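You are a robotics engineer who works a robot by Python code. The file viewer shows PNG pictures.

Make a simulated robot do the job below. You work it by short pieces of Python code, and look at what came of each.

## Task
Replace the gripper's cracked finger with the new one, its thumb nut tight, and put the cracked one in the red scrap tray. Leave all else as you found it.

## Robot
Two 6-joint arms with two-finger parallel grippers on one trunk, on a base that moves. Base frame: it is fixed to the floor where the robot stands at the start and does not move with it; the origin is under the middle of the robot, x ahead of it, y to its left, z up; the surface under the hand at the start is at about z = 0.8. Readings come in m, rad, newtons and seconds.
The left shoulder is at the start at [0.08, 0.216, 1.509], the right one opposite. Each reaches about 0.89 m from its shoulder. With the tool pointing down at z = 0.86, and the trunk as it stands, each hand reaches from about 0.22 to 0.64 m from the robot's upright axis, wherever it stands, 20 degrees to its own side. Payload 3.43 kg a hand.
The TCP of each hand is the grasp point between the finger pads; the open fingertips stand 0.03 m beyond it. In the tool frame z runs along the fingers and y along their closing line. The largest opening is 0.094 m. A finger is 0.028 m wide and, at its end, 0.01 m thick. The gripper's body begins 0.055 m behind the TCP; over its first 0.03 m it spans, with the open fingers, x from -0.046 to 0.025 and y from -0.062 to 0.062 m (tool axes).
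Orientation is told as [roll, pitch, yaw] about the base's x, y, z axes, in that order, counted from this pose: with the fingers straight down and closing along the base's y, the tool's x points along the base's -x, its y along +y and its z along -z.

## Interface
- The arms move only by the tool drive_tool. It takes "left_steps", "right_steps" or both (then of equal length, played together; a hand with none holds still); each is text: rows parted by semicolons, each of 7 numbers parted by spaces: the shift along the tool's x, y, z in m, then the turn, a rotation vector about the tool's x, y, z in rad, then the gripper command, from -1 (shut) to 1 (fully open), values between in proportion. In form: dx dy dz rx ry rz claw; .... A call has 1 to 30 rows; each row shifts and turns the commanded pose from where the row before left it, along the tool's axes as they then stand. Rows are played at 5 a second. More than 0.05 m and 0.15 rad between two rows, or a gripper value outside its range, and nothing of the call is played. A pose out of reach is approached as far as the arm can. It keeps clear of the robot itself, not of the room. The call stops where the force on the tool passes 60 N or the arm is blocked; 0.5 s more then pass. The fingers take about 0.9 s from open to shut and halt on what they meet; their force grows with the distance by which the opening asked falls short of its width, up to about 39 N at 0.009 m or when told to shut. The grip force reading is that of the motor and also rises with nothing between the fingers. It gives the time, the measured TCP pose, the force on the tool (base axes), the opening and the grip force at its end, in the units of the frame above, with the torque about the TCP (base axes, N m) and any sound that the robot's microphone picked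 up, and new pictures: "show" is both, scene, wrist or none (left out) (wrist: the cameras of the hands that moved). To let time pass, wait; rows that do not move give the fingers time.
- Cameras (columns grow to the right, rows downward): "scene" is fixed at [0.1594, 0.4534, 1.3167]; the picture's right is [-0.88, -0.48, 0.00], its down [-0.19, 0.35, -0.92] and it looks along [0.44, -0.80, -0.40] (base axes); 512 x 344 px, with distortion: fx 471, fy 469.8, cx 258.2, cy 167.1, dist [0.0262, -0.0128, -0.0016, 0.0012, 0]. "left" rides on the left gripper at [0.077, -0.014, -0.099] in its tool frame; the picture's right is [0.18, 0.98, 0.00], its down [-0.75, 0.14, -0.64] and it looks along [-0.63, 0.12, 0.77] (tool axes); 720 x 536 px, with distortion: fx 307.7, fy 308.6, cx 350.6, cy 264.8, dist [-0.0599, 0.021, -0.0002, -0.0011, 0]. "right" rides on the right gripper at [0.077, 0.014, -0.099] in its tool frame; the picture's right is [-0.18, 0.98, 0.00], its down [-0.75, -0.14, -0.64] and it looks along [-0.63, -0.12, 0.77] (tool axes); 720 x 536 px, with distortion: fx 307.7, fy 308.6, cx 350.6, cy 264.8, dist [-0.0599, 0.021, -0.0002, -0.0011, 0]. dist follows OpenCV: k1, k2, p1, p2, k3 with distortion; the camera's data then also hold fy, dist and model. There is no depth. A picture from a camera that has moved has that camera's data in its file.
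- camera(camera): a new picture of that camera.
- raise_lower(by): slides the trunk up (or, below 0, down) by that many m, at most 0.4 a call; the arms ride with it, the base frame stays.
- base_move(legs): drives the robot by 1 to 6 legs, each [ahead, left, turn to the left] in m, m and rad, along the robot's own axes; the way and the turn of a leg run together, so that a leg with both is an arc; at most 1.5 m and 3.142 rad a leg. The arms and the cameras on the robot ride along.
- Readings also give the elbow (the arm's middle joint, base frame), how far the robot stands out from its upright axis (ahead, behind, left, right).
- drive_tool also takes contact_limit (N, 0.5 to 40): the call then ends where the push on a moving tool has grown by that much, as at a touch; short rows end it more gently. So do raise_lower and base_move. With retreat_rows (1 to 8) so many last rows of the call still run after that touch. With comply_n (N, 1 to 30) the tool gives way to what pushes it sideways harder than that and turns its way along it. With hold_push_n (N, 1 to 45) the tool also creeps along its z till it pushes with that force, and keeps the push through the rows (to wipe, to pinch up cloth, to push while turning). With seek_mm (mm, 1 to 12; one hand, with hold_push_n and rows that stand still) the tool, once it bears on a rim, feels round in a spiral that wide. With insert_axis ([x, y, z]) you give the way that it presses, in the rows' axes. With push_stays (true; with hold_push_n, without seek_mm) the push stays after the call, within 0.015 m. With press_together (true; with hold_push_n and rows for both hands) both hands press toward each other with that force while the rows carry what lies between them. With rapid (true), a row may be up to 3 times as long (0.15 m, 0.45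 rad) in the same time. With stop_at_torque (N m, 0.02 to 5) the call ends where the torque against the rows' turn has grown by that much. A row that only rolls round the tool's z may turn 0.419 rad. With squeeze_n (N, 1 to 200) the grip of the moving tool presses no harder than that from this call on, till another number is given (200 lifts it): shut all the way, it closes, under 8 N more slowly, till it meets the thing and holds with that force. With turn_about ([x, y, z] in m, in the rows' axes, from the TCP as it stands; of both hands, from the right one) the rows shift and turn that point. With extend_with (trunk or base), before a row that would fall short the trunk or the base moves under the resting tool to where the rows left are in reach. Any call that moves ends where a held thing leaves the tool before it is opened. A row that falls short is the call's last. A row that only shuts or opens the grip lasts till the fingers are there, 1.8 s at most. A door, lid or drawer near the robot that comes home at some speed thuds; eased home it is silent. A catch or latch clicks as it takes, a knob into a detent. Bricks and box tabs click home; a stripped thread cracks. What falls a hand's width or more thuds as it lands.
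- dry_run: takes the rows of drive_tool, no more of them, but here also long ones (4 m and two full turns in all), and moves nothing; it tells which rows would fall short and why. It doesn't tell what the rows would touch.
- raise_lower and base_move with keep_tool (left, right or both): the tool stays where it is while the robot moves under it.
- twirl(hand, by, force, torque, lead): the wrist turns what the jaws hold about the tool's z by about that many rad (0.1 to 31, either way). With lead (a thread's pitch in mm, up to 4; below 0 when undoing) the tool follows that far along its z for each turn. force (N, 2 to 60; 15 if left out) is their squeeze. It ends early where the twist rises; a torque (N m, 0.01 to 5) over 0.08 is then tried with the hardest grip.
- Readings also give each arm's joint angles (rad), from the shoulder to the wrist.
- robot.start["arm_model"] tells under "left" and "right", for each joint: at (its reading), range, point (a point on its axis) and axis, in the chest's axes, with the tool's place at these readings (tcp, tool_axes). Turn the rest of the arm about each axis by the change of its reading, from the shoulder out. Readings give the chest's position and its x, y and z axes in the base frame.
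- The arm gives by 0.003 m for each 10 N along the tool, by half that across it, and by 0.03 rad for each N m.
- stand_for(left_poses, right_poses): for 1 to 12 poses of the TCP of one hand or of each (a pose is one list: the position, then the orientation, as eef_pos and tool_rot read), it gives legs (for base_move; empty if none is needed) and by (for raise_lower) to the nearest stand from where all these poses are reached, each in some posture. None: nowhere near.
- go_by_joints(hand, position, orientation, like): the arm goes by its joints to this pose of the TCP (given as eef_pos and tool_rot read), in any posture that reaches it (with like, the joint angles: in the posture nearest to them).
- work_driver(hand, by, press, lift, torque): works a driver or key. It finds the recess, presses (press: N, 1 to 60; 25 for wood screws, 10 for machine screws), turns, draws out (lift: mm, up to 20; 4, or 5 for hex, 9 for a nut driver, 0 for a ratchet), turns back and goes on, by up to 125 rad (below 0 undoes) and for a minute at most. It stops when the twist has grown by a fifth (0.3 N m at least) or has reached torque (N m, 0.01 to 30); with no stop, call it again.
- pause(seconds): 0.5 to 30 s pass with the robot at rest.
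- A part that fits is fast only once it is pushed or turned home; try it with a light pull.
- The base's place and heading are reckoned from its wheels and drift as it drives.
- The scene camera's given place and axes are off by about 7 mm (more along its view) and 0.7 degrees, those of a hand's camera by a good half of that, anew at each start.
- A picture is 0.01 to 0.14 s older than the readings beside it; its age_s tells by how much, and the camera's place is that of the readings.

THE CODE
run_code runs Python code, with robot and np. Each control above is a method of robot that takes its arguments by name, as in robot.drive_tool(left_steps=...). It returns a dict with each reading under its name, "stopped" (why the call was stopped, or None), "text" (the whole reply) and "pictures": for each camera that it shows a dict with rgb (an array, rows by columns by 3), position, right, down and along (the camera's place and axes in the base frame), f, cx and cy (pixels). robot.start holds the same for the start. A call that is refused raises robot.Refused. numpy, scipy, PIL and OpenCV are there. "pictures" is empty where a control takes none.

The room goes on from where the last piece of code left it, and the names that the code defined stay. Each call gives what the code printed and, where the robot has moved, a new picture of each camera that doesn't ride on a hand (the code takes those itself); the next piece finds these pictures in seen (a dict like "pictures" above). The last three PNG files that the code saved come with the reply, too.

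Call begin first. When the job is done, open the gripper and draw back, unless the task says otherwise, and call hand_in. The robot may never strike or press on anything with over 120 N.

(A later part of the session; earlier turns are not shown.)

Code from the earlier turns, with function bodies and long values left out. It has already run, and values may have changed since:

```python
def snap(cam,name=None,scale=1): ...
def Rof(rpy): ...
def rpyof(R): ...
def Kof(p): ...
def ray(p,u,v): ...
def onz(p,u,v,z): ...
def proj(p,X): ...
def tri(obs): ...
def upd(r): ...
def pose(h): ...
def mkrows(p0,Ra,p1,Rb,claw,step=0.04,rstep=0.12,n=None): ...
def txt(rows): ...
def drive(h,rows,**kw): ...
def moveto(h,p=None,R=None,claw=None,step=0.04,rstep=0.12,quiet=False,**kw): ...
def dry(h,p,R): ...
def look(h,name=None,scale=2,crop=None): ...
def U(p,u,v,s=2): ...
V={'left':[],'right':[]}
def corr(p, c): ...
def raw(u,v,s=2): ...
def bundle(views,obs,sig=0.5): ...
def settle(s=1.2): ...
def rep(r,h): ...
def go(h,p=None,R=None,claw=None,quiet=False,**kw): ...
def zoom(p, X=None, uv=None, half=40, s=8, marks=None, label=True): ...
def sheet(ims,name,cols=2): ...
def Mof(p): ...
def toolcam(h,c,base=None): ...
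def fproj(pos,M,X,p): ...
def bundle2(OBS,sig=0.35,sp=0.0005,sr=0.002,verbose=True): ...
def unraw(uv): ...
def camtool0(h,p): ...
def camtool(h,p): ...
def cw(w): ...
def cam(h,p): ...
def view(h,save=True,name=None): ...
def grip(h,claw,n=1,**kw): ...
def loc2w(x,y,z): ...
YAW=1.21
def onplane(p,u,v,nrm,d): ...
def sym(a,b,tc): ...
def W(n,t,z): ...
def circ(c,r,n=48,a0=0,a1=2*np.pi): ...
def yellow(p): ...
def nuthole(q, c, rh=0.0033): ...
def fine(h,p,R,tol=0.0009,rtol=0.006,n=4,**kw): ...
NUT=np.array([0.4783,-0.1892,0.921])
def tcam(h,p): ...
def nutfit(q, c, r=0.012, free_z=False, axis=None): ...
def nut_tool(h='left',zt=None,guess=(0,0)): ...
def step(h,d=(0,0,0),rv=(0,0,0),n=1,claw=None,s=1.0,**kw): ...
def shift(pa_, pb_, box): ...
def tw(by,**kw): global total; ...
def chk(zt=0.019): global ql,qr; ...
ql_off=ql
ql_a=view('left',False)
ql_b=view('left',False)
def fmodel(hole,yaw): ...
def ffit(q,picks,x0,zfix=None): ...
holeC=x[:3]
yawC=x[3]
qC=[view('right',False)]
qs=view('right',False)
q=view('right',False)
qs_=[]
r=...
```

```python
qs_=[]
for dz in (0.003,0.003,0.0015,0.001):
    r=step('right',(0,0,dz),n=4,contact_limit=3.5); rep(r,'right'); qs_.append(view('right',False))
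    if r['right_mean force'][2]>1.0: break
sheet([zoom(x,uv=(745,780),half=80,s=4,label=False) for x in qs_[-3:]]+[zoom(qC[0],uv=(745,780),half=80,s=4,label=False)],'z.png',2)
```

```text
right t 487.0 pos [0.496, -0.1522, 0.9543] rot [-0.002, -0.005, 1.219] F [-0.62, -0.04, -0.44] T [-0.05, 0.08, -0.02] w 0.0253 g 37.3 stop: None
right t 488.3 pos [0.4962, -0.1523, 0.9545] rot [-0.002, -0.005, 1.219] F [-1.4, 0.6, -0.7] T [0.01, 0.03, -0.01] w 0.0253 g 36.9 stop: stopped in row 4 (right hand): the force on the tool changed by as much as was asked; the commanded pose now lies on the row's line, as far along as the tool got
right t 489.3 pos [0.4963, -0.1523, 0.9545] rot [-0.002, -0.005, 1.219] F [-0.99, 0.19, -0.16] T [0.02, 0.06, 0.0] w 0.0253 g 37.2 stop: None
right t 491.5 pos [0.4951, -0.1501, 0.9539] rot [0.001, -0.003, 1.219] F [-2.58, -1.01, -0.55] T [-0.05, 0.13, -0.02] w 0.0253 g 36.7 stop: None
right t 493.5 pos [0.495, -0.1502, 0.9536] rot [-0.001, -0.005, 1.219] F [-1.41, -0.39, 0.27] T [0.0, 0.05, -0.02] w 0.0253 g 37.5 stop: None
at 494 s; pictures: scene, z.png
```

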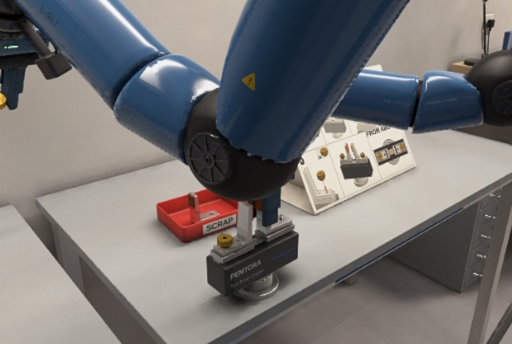

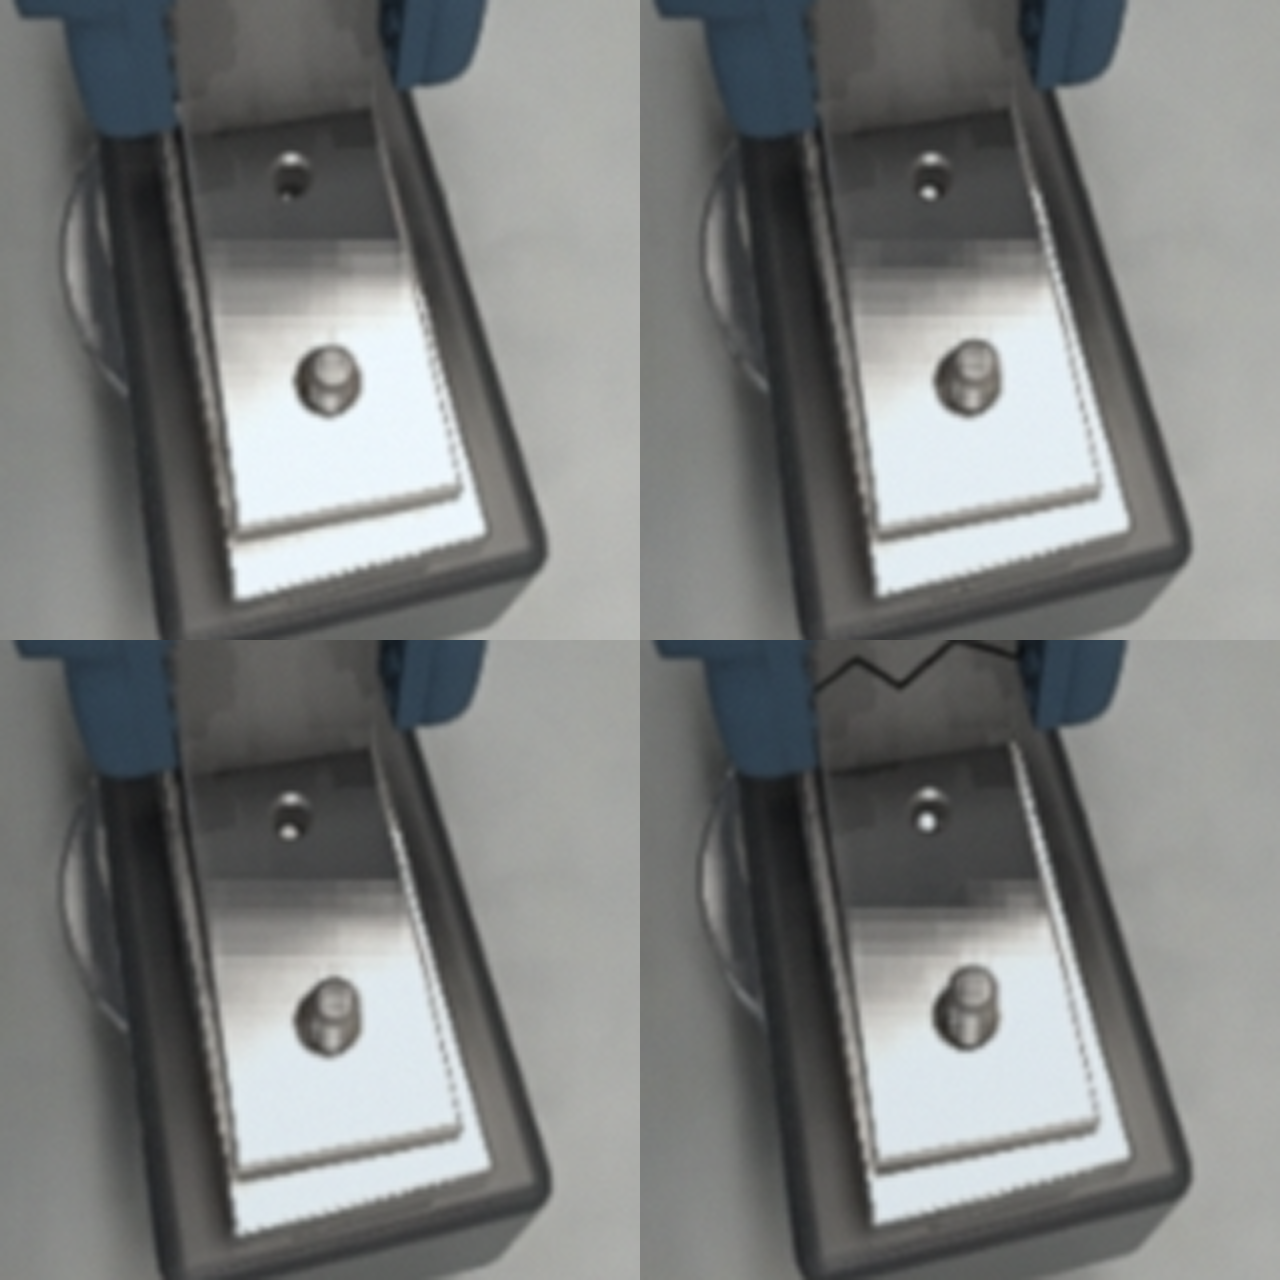

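```python
qs_=[]
for i,dz in enumerate((0.001,0.001,0.001,0.0008,0.0008)):
    r=step('right',(0,0.0003 if i==0 else 0,dz),n=2,contact_limit=6); rep(r,'right'); qs_.append(view('right',False))
    if r['right_mean force'][2]>1.8: break
sheet([zoom(qs_[-1],uv=(760,810),half=72,s=5,label=False),zoom(qC[0],uv=(760,807),half=72,s=5,label=False)],'z.png',2)
```

```text
right t 495.2 pos [0.4967, -0.1513, 0.9512] rot [-0.001, -0.005, 1.219] F [-0.94, 0.09, -0.27] T [0.02, 0.06, -0.02] w 0.0253 g 37.2 stop: None
right t 497.0 pos [0.4967, -0.1513, 0.9507] rot [-0.001, -0.005, 1.219] F [-0.72, -0.2, -0.63] T [-0.02, 0.04, -0.01] w 0.0253 g 37.5 stop: None
right t 498.5 pos [0.496, -0.1515, 0.9504] rot [-0.003, 0.001, 1.22] F [-0.49, 0.01, 2.31] T [-0.13, 0.13, 0.02] w 0.0253 g 37.2 stop: None
at 499 s; pictures: scene, z.png
```

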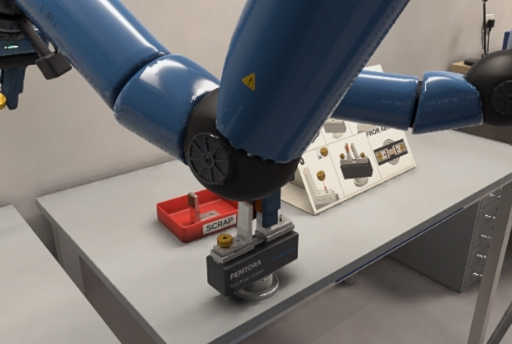

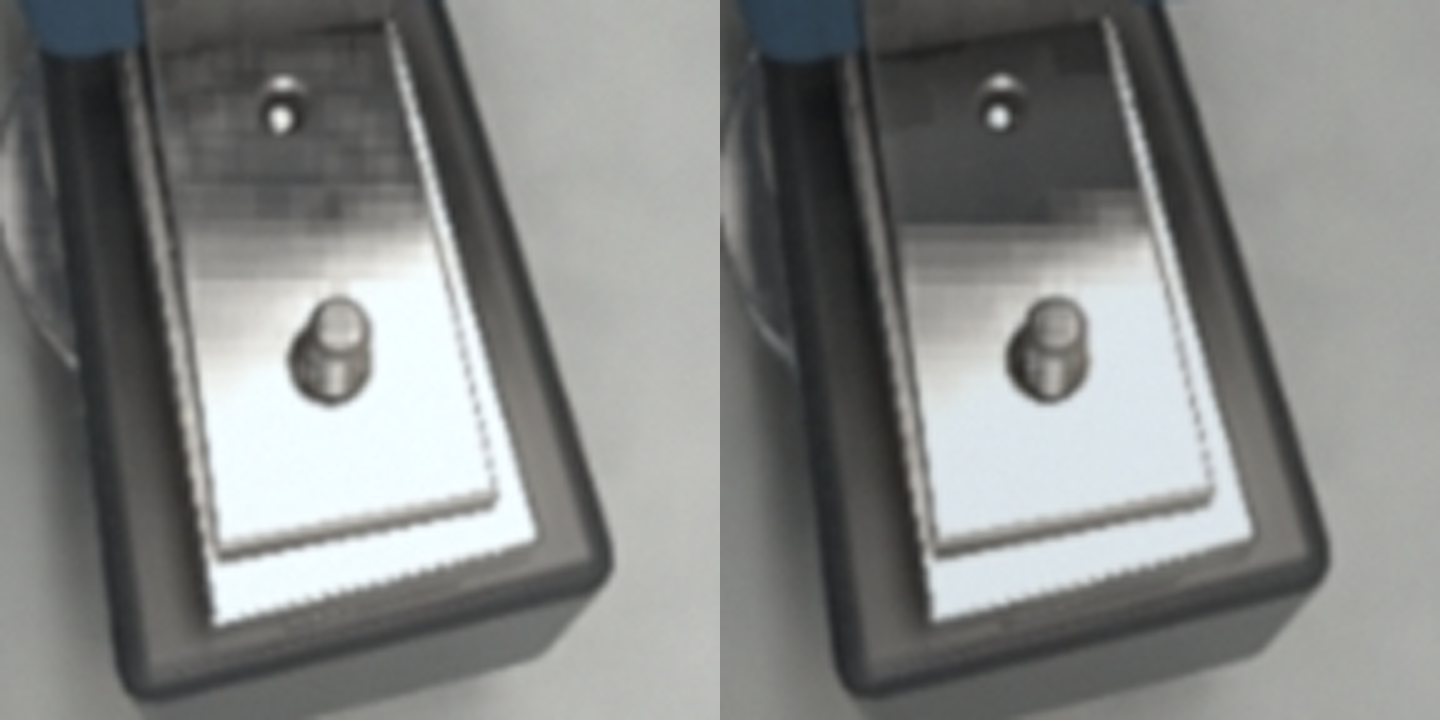

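```python
grip('right',cw(0.045))
qa=view('right',False)
step('right',(0,0,-0.055),n=5,contact_limit=5)
qb=view('right',False)
go('right',W(0.50,-0.12,1.03),Rof([0,-0.2,YAW]),quiet=True)
go('right',W(0.495,-0.22,0.975),Rof([0,-0.6,YAW]),claw=1.0)
qr=view('right',False)
sheet([zoom(qa,uv=(745,760),half=90,s=4,label=False),zoom(qb,uv=(730,760),half=90,s=4,label=False),zoom(qr,NUT,half=45,s=8,label=False),zoom(V['right'][16],uv=(735,540),half=45,s=8,label=False)],'z.png',2)
```

```text
right t 500.7 pos [0.4977, -0.1504, 0.9494] rot [-0.003, 0.001, 1.22] F [0.0, 0.27, 0.36] T [-0.03, 0.0, -0.01] w 0.0453 g 0.1 stop: None
right t 509.6 pos [0.387, -0.3801, 0.9745] rot [0.006, -0.606, 1.211] F [-0.05, -0.03, -0.2] T [0.0, 0.01, 0.01] w 0.0938 g 0.0 stop: None
at 510 s; pictures: scene, z.png
```

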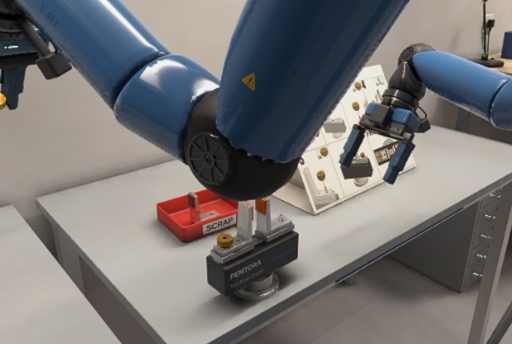

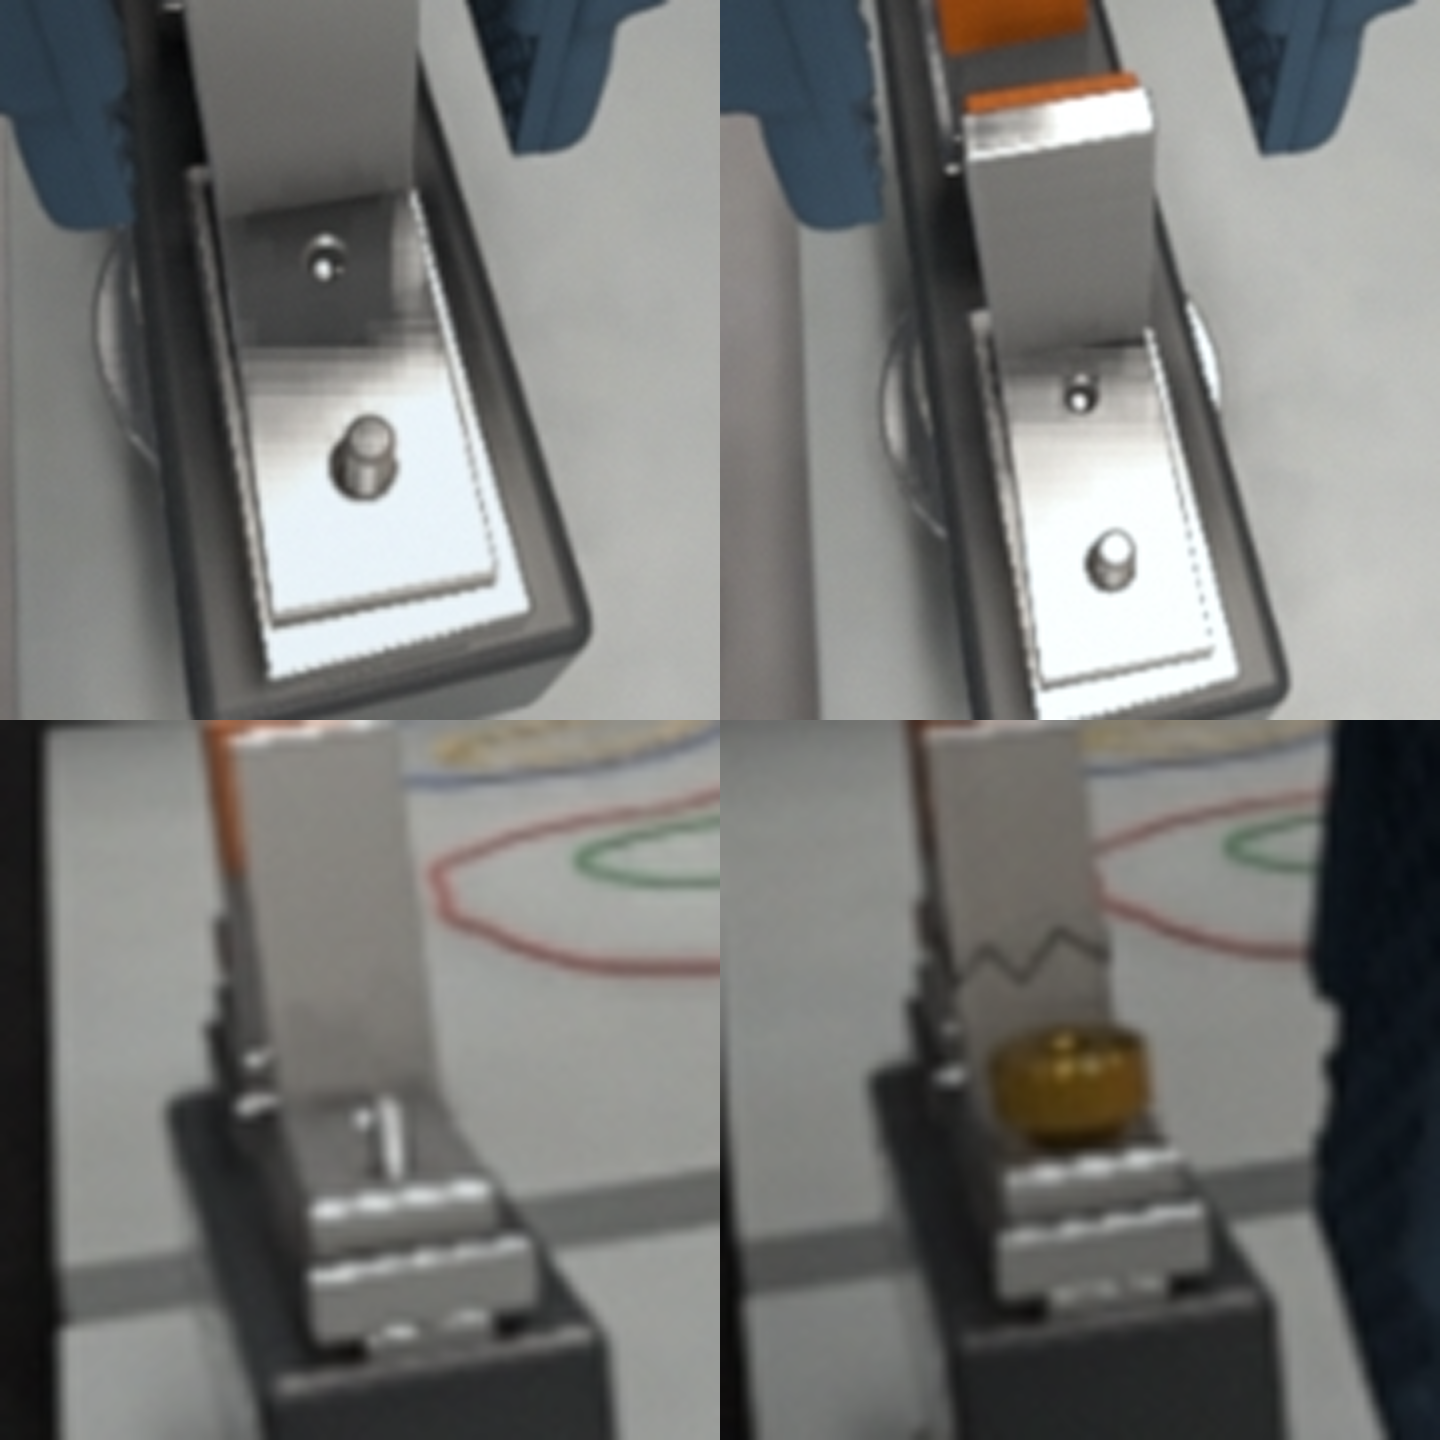

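```python
go('left',W(0.60,0.22,1.07),Rof([0,0,0.3]),quiet=True)
go('left',[0.482,-0.191,1.04],Rof([0.004,0,1.678]))
go('left',[0.482,-0.191,0.99],Rof([0.004,0,1.678]),contact_limit=4)
qh=view('left',False)
r=step('left',(0,0,0.0215),n=5,contact_limit=3); rep(r,'left')
q=view('left',False); qr=view('right',False)
sheet([zoom(q,uv=(735,690),half=90,s=4),zoom(ql_b,uv=(735,690),half=90,s=4),zoom(qh,uv=(735,690),half=90,s=4),zoom(qr,NUT,half=45,s=8,label=False)],'z.png',2)
```

```text
left t 516.8 pos [0.4825, -0.192, 1.0392] rot [0.003, 0.003, 1.684] F [-0.09, 0.23, -0.42] T [0.0, -0.02, 0.01] w 0.0234 g 37.2 stop: None
left t 520.5 pos [0.4819, -0.19, 0.9919] rot [0.004, 0.001, 1.675] F [0.05, -0.16, -0.42] T [0.0, 0.01, -0.01] w 0.0234 g 37.0 stop: None
left t 522.8 pos [0.4812, -0.19, 0.9706] rot [0.004, 0.001, 1.675] F [-0.1, 0.12, -0.34] T [0.02, -0.01, -0.03] w 0.0234 g 37.3 stop: None
at 523 s; pictures: scene, z.png
```

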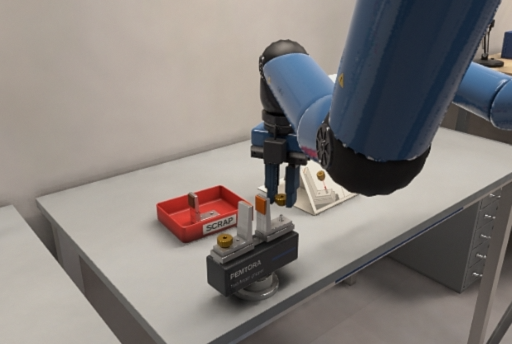

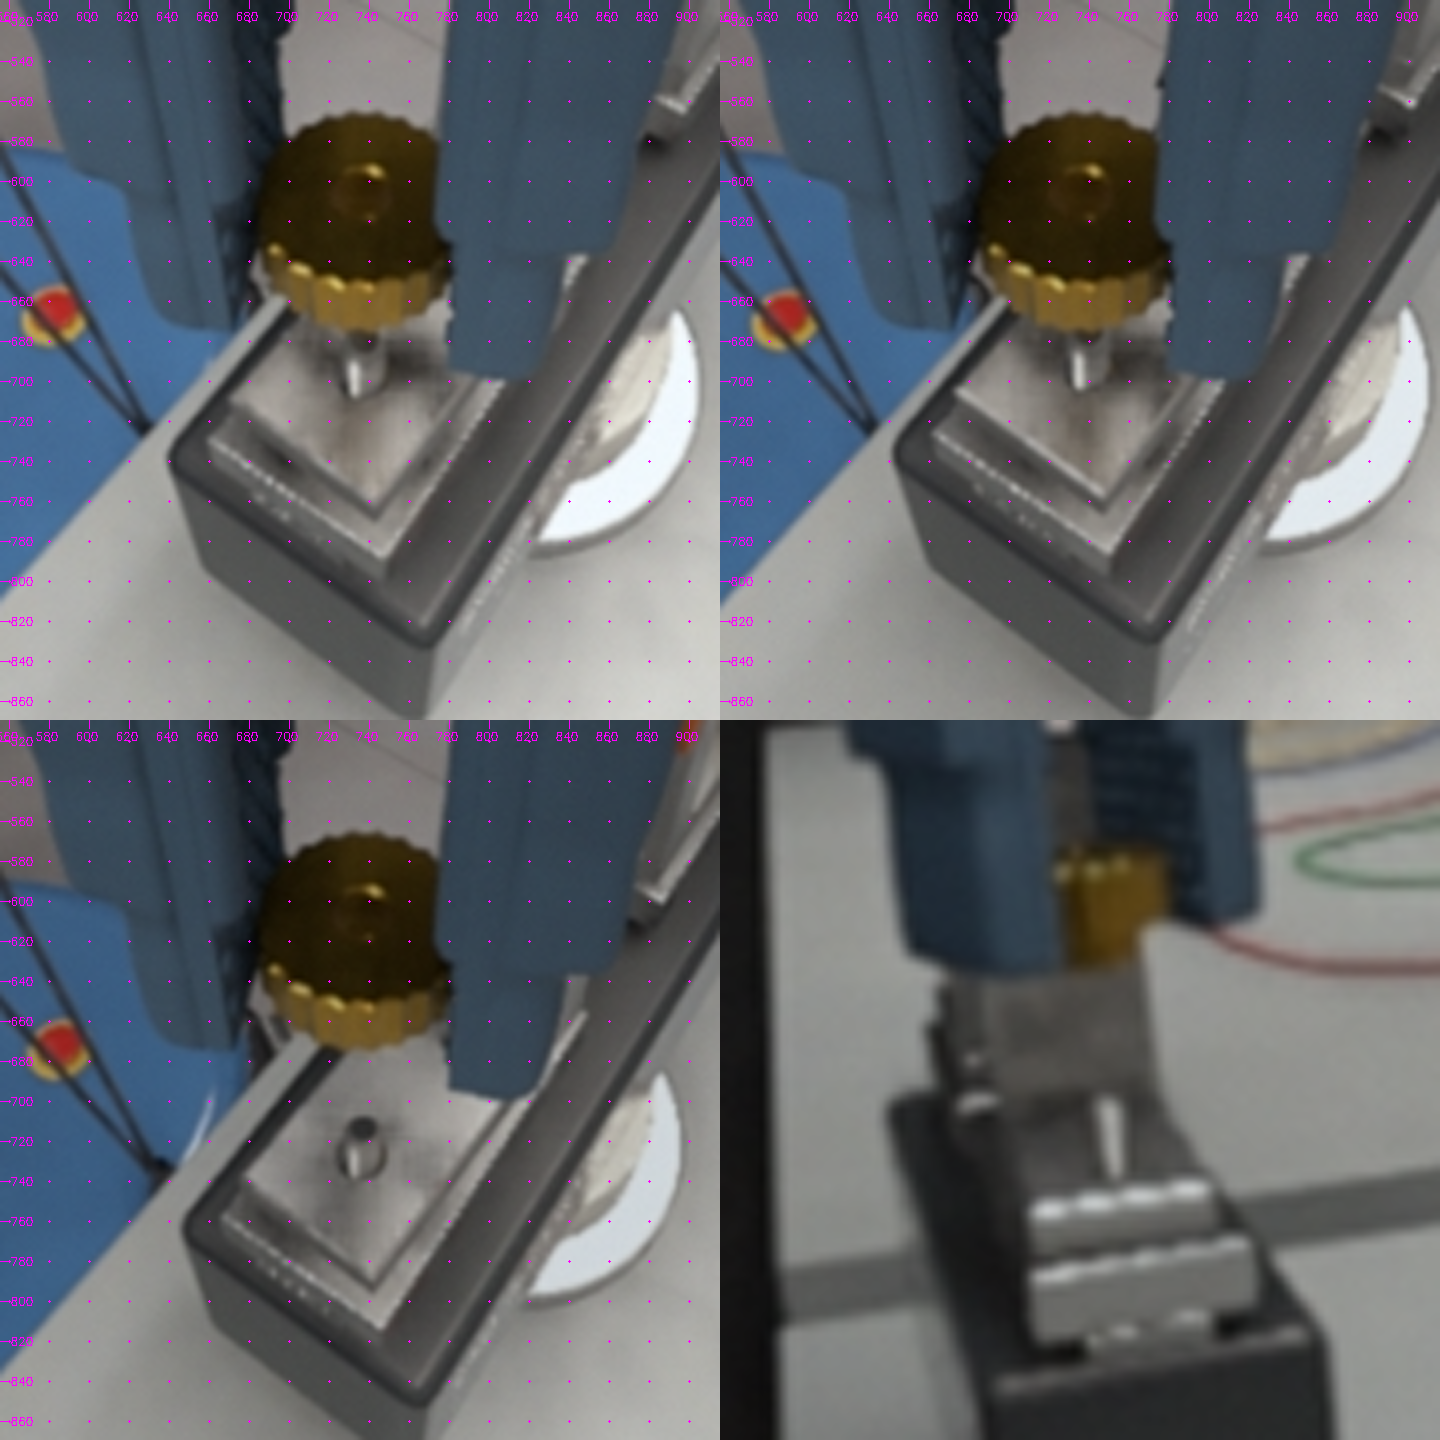

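```python
r=step('left',(0,0.0005,0.0145),n=5,contact_limit=3); rep(r,'left')
q=view('left',False); qr=view('right',False)
box=(640,700,800,830)
print('vs a',shift(ql_a,q,box),'a vs off',shift(ql_off,ql_a,box),'b vs a',shift(ql_a,ql_b,(640,700,800,830)))
tq=tcam('left',q)
for z in (0.043,0.0495,0.0625): print(z,unraw(proj(tq,[-0.0006,0.0003,z])[0]),unraw(proj(tq,[0.0135,0.013,z])[0]))
sheet([zoom(q,uv=(735,710),half=72,s=5),zoom(ql_a,uv=(735,710),half=72,s=5),zoom(ql_off,uv=(735,710),half=72,s=5),zoom(qr,NUT,half=30,s=12,label=False)],'z.png',2)
```

```text
left t 525.2 pos [0.4814, -0.1884, 0.9558] rot [0.004, 0.001, 1.675] F [-0.01, 0.18, -0.21] T [-0.03, 0.01, 0.02] w 0.0234 g 36.5 stop: None
vs a [0.73 2.33 0.96] a vs off [-0.39  2.89  0.97] b vs a [1.16 9.46 0.89]
0.043 (np.float64(736.8543282764315), np.float64(658.5924773622473)) (np.float64(675.7352329444211), np.float64(699.9624789742711))
0.0495 (np.float64(736.9040185415712), np.float64(670.7980357930505)) (np.float64(677.7634991368157), np.float64(711.3671060619765))
0.0625 (np.float64(736.9961877576889), np.float64(693.067430178331)) (np.float64(681.4573007523702), np.float64(732.0817473320378))
at 525 s; pictures: scene, z.png
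```

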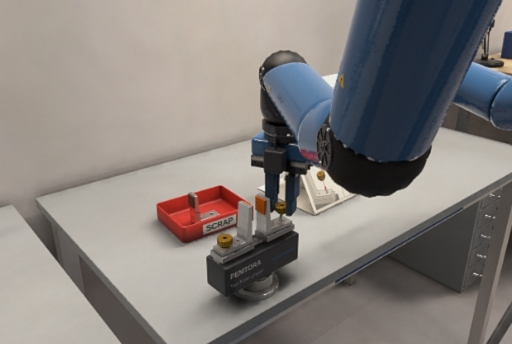

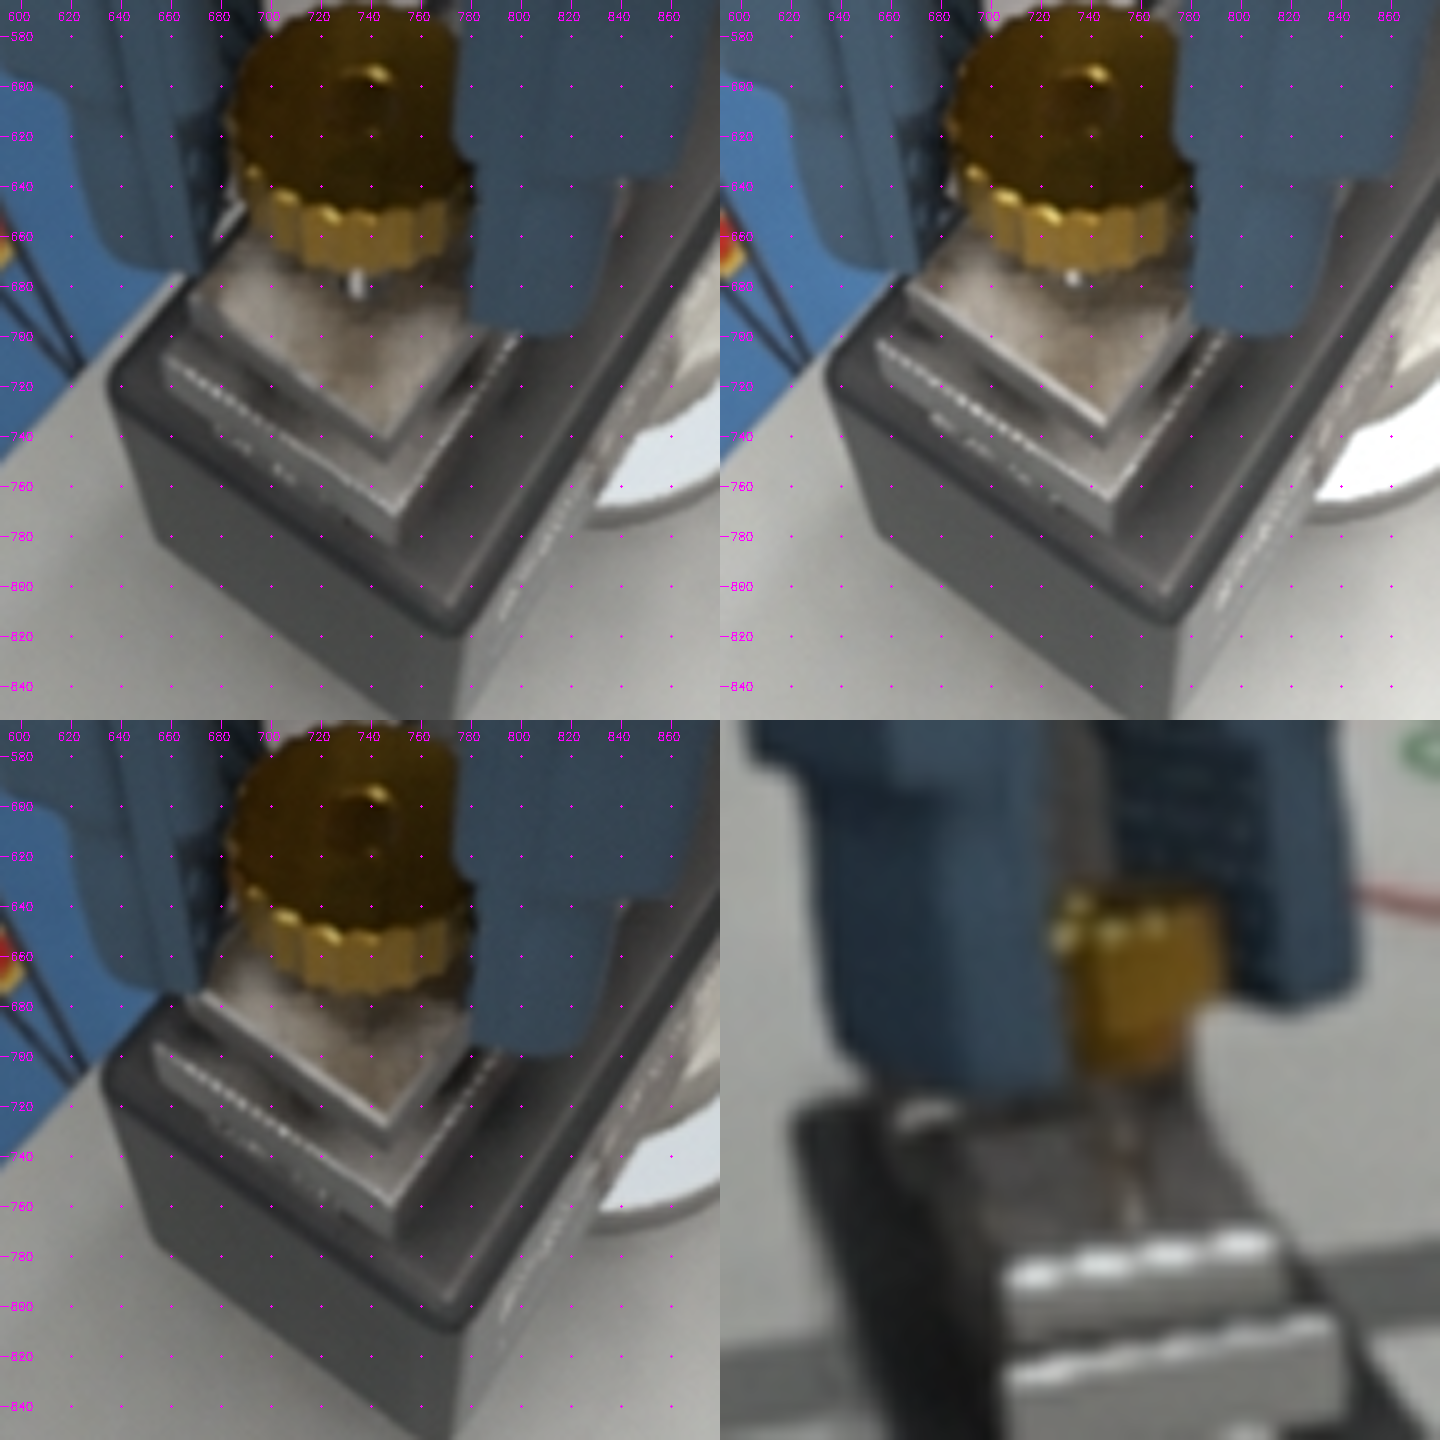

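```python
qs_=[]
for i,dz in enumerate((0.003,0.002,0.002,0.002,0.0015,0.001,0.001)):
    r=step('left',(0,0,dz),n=3,contact_limit=4); rep(r,'left'); q=view('left',False); print('   vs off',shift(ql_off,q,box))
    if r['left_mean force'][2]>0.8: break
qr=view('right',False)
sheet([zoom(q,uv=(735,710),half=72,s=5),zoom(qr,NUT,half=30,s=12,label=False)],'z.png',2)
```

```text
left t 527.2 pos [0.4817, -0.1906, 0.9516] rot [0.004, 0.001, 1.675] F [-0.1, 0.01, -0.44] T [-0.02, -0.02, -0.02] w 0.0234 g 36.7 stop: None
   vs off [-0.05  2.54  0.97]
left t 529.1 pos [0.4818, -0.1895, 0.9497] rot [0.004, 0.001, 1.675] F [0.04, -0.08, -0.34] T [-0.01, 0.0, -0.01] w 0.0234 g 36.7 stop: None
   vs off [-0.14  2.56  0.97]
left t 531.0 pos [0.4812, -0.1907, 0.948] rot [0.004, 0.001, 1.675] F [-0.12, 0.17, -0.83] T [0.03, 0.03, -0.02] w 0.0234 g 37.5 stop: None
   vs off [-0.04 -0.46  0.97]
left t 532.9 pos [0.4814, -0.1912, 0.9461] rot [0.002, 0.003, 1.675] F [1.06, -0.33, -0.1] T [-0.02, -0.03, 0.02] w 0.0234 g 37.1 stop: None
   vs off [-0.25 -2.31  0.96]
left t 534.3 pos [0.4801, -0.1903, 0.9428] rot [0.004, 0.001, 1.675] F [-1.4, -0.2, 1.0] T [0.04, -0.01, 0.0] w 0.0234 g 36.6 stop: stopped in row 3 (left hand): the force on the tool changed by as much as was asked; the commanded pose now lies on the row's line, as far along as the tool got
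left t 535.3 pos [0.4801, -0.1903, 0.9428] rot [0.004, 0.001, 1.675] F [-1.51, -0.24, 0.62] T [0.03, 0.0, -0.02] w 0.0234 g 36.5 stop: None
   vs off [-0.98 -3.66  0.96]
left t 537.0 pos [0.4802, -0.1903, 0.9428] rot [0.004, 0.001, 1.675] F [-1.62, 0.13, 0.27] T [0.01, 0.01, 0.01] w 0.0234 g 37.2 stop: None
   vs off [-0.97 -3.69  0.96]
left t 538.8 pos [0.4802, -0.1903, 0.9428] rot [0.004, 0.001, 1.675] F [-1.66, 0.28, 0.5] T [0.03, -0.01, 0.01] w 0.0234 g 36.6 stop: None
   vs off [-0.98 -3.67  0.96]
at 539 s; pictures: scene, z.png
```

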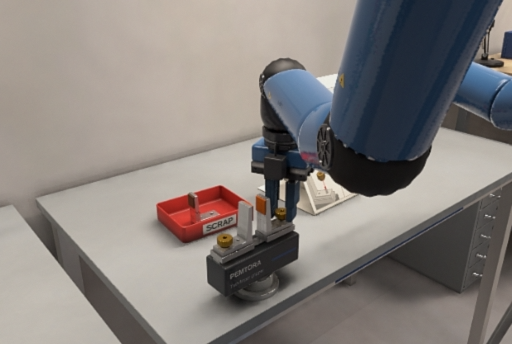

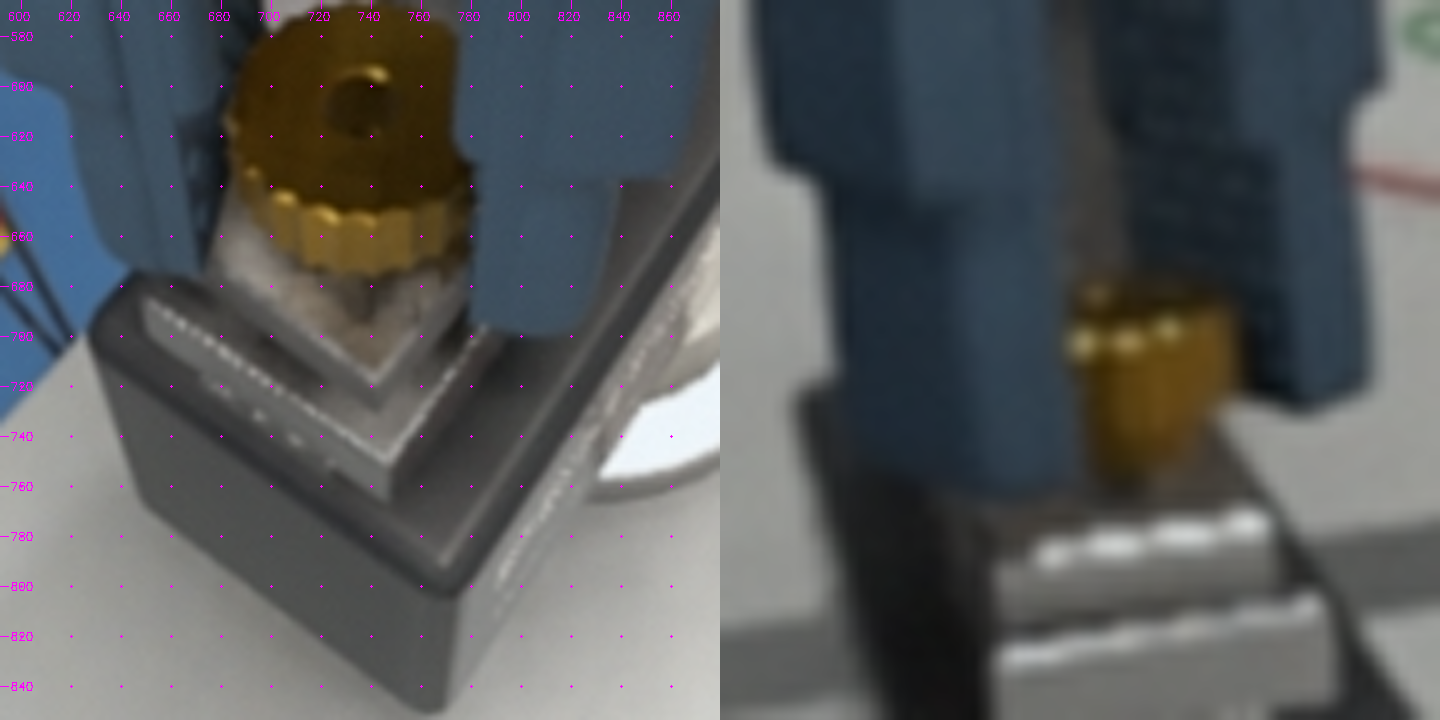

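```python
qr_s=qr
for i in range(2):
    r=step('left',rv=(0,0,2.0),n=12,hold_push_n=2.5,stop_at_torque=0.2,s=0); rep(r,'left'); print(r['left_joint angles'])
    if r['stopped']: break
r=settle(); rep(r,'left')
q=view('left',False); qr=view('right',False)
sheet([zoom(q,uv=(735,670),half=90,s=4),zoom(qr,NUT,half=30,s=12,label=False)],'z.png',2)
```

```text
left t 541.6 pos [0.48, -0.1901, 0.9425] rot [0.0, 0.005, -0.328] F [-0.7, 1.4, 1.8] T [0.06, -0.04, 0.05] w 0.0234 g 37.5 stop: None
[-0.518, 0.281, 0.0, 1.361, 0.002, -1.646, 0.525]
left t 544.4 pos [0.4807, -0.1901, 0.9427] rot [-0.003, 0.0, -2.328] F [0.3, 0.6, 3.4] T [-0.02, 0.07, -0.01] w 0.0234 g 37.5 stop: None
[-0.518, 0.281, 0.0, 1.358, 0.0, -1.642, -1.477]
left t 545.6 pos [0.4807, -0.1901, 0.9427] rot [-0.003, -0.002, -2.33] F [-0.39, 0.43, 2.62] T [0.02, 0.04, 0.0] w 0.0234 g 36.9 stop: None
at 546 s; pictures: scene, z.png
```

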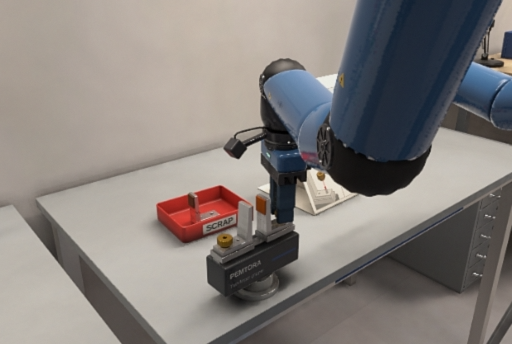

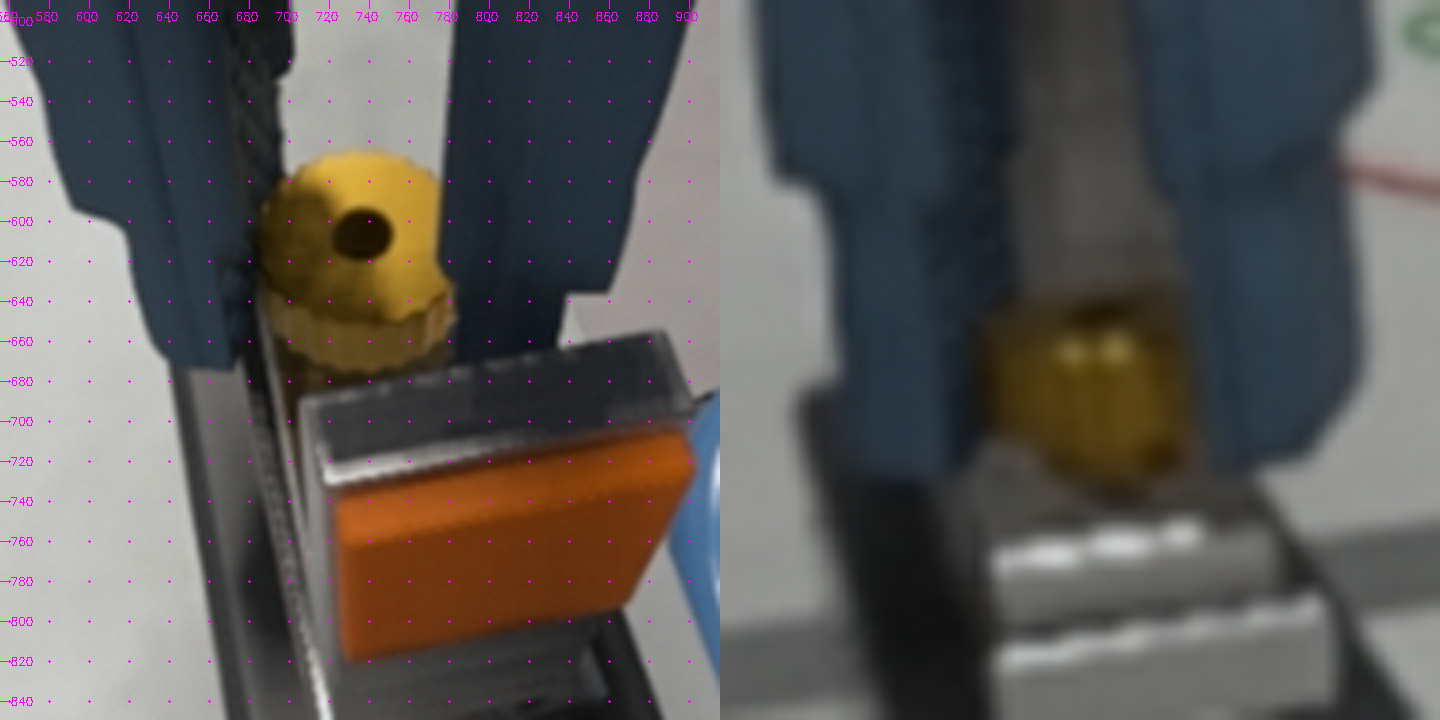

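```python
n_up=0
for i in range(5):
    r=step('left',(0,0,-0.0006),n=1); rep(r,'left'); n_up+=1
    if r['left_mean force'][2]<-2.0: break
q=view('left',False); qr2=view('right',False)
print(shift(qr,qr2,(700,560,790,690)))
sheet([zoom(qr,NUT,half=30,s=12,label=False),zoom(qr2,NUT,half=30,s=12,label=False)],'z.png',2)
```

```text
left t 546.9 pos [0.4807, -0.1901, 0.9428] rot [-0.005, -0.002, -2.325] F [-0.29, 0.22, 0.83] T [-0.02, -0.05, -0.05] w 0.0234 g 36.9 stop: None
left t 548.3 pos [0.4808, -0.1901, 0.9428] rot [-0.005, -0.002, -2.325] F [-0.54, 0.28, -1.98] T [-0.03, 0.02, -0.03] w 0.0234 g 36.5 stop: None
left t 549.6 pos [0.4808, -0.1901, 0.9428] rot [-0.005, -0.002, -2.325] F [-0.83, 0.36, -2.09] T [-0.02, 0.01, -0.03] w 0.0234 g 36.9 stop: None
[-0.27 -0.1   1.  ]
at 550 s; pictures: scene, z.png
```

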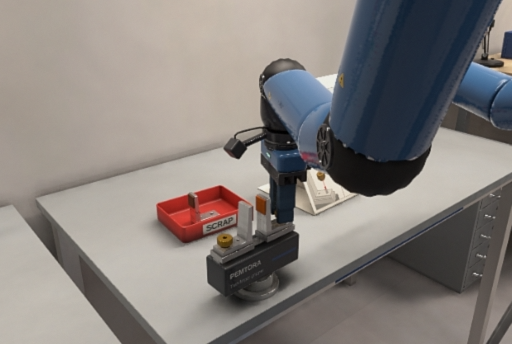

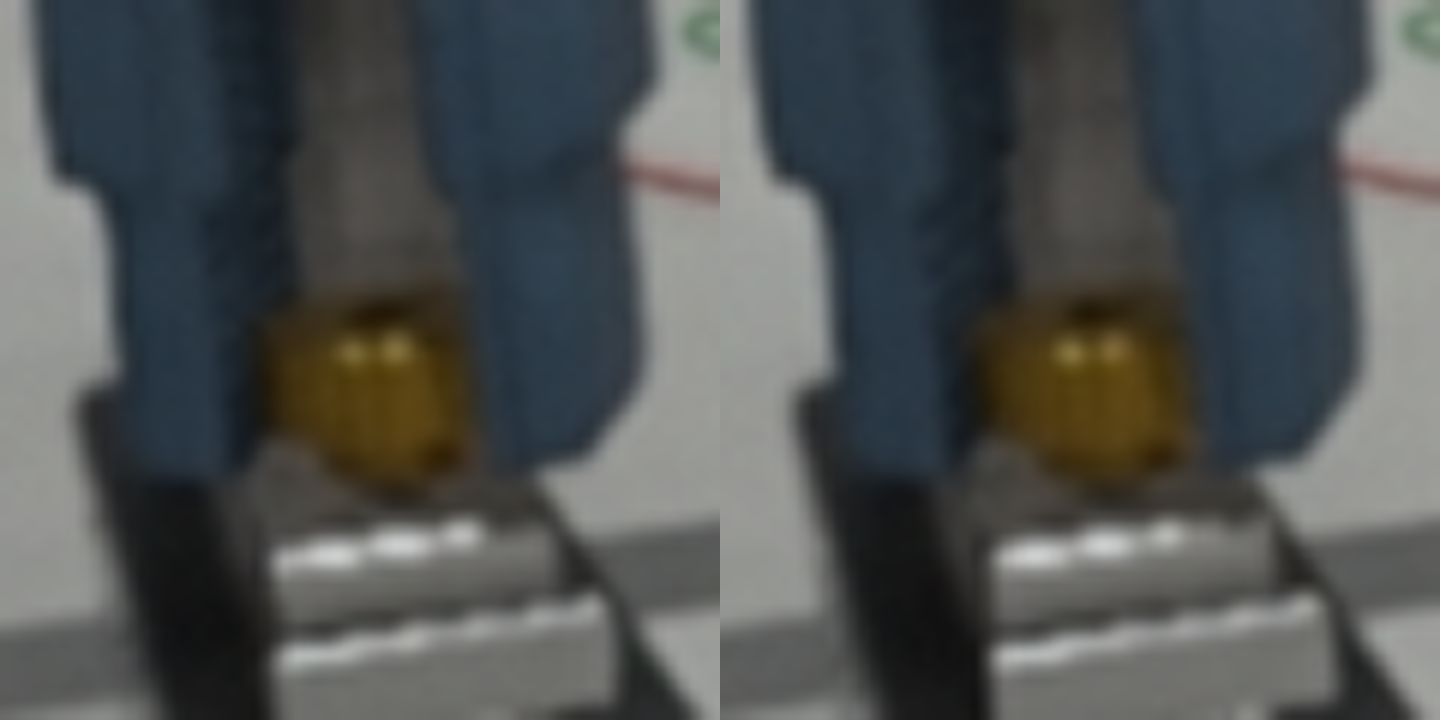

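```python
r=step('left',(0,0,0.0009)); rep(r,'left')
grip('left',cw(0.031))
r=step('left',rv=(0,0,-3.55),n=20,stop_at_torque=0.15); rep(r,'left'); print(r['left_joint angles'])
c,rad,q=nut_tool(zt=0.019); print(c*1000,rad)
total=-4.0
qr=view('right',False)
r=tw(12.6,force=12,lead=1.0); chk()
```

```text
left t 551.0 pos [0.4808, -0.1901, 0.9428] rot [-0.005, -0.002, -2.325] F [-0.93, 0.64, 0.39] T [-0.01, 0.03, -0.05] w 0.0234 g 37.3 stop: None
left t 552.6 pos [0.481, -0.1903, 0.9425] rot [-0.005, -0.002, -2.325] F [0.09, 0.03, 0.11] T [0.02, 0.0, 0.0] w 0.0312 g 0.0 stop: None
left t 558.1 pos [0.4811, -0.1905, 0.9429] rot [0.004, 0.001, 1.23] F [0.0, -0.17, -0.17] T [0.0, -0.03, -0.01] w 0.0312 g 0.0 stop: None
[-0.518, 0.281, 0.0, 1.36, 0.002, -1.642, 2.082]
[ 0.1605  0.938  19.    ] 0.011908818296724868
left t 597.9 pos [0.4814, -0.192, 0.9406] rot [-0.01, -0.011, -1.946] F [-0.22, 0.04, -0.47] T [-0.02, 0.01, -0.02] w 0.0379 g 0.0 stop: None
   > fingers rolled: 12.601
   > strokes: 5
[-0.515, 0.284, 0.0, 1.347, 0.014, -1.635, -1.098]
total turns -2.6421312102685546
left t 599.1 pos [0.4814, -0.192, 0.9406] rot [-0.01, -0.011, -1.946] F [-0.23, -0.03, 0.07] T [0.0, 0.04, 0.02] w 0.0379 g 0.0 stop: None
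body [ 0.29 -0.01  1.  ]
tray [0.01 0.01 1.  ]
[ 0.3153  0.2323 19.    ] 0.012142853738073993
at 599 s; pictures: scene, z.png
```

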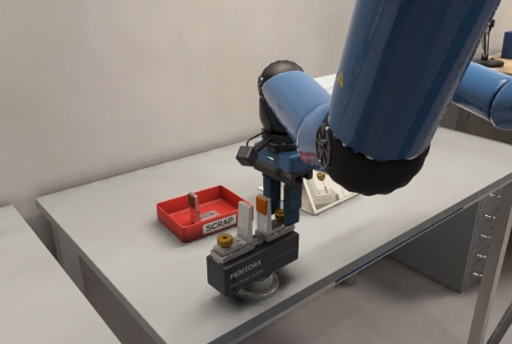

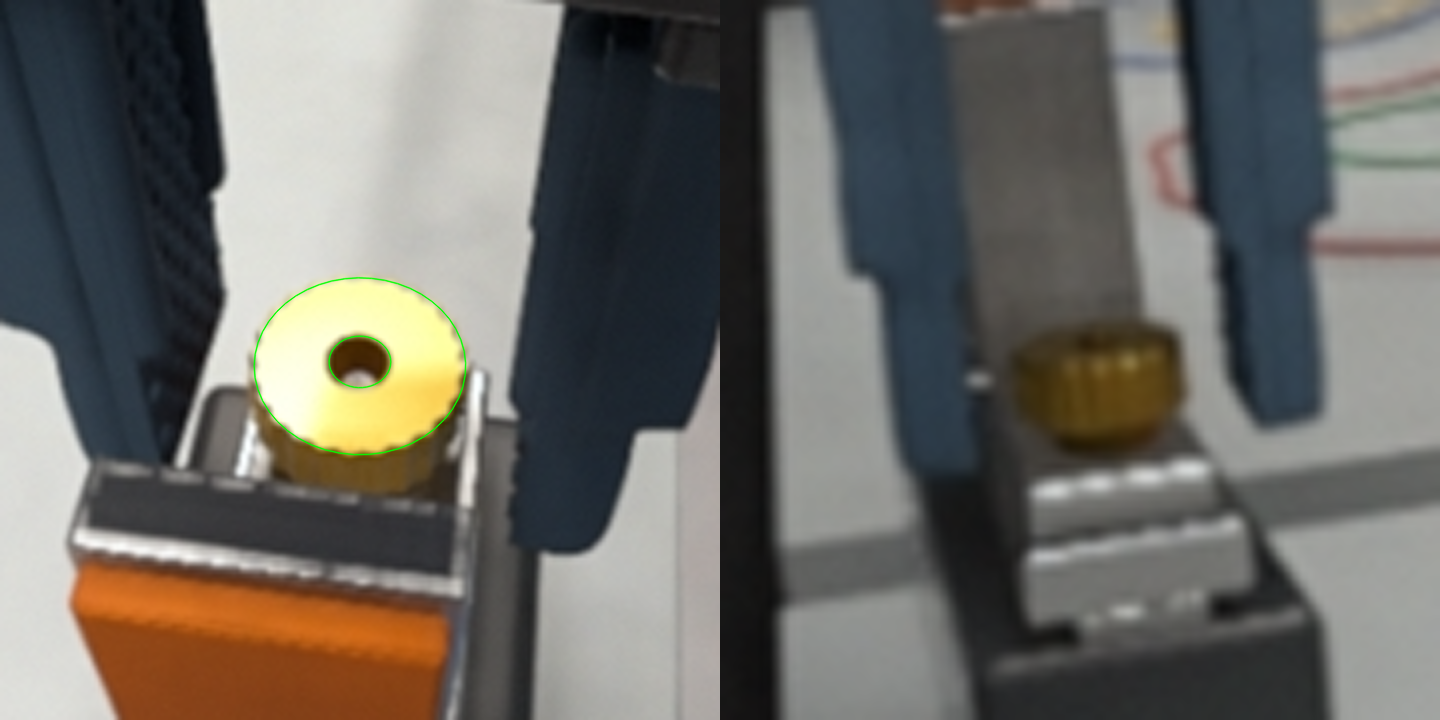

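```python
r=tw(14,force=12,lead=1.0); chk()
```

```text
left t 669.9 pos [0.4827, -0.1878, 0.9341] rot [-0.013, 0.014, -0.393] F [0.08, 0.14, -0.06] T [0.0, 0.01, 0.01] w 0.0001 g 7.1 stop: the grip shut on nothing
   > fingers rolled: 11.013
   > strokes: 8
[-0.504, 0.283, 0.0, 1.328, 0.017, -1.62, 0.447]
total turns -4.394904598539598
left t 671.1 pos [0.4827, -0.1878, 0.9341] rot [-0.013, 0.014, -0.393] F [0.1, 0.06, -0.1] T [0.0, -0.01, -0.03] w 0.0001 g 7.7 stop: None
body [-20.31  13.08   0.26]
tray [-0.02 -0.    1.  ]
[ 0.6271  1.2937 19.    ] 0.011932704578103658
at 671 s; pictures: scene, z.png
```

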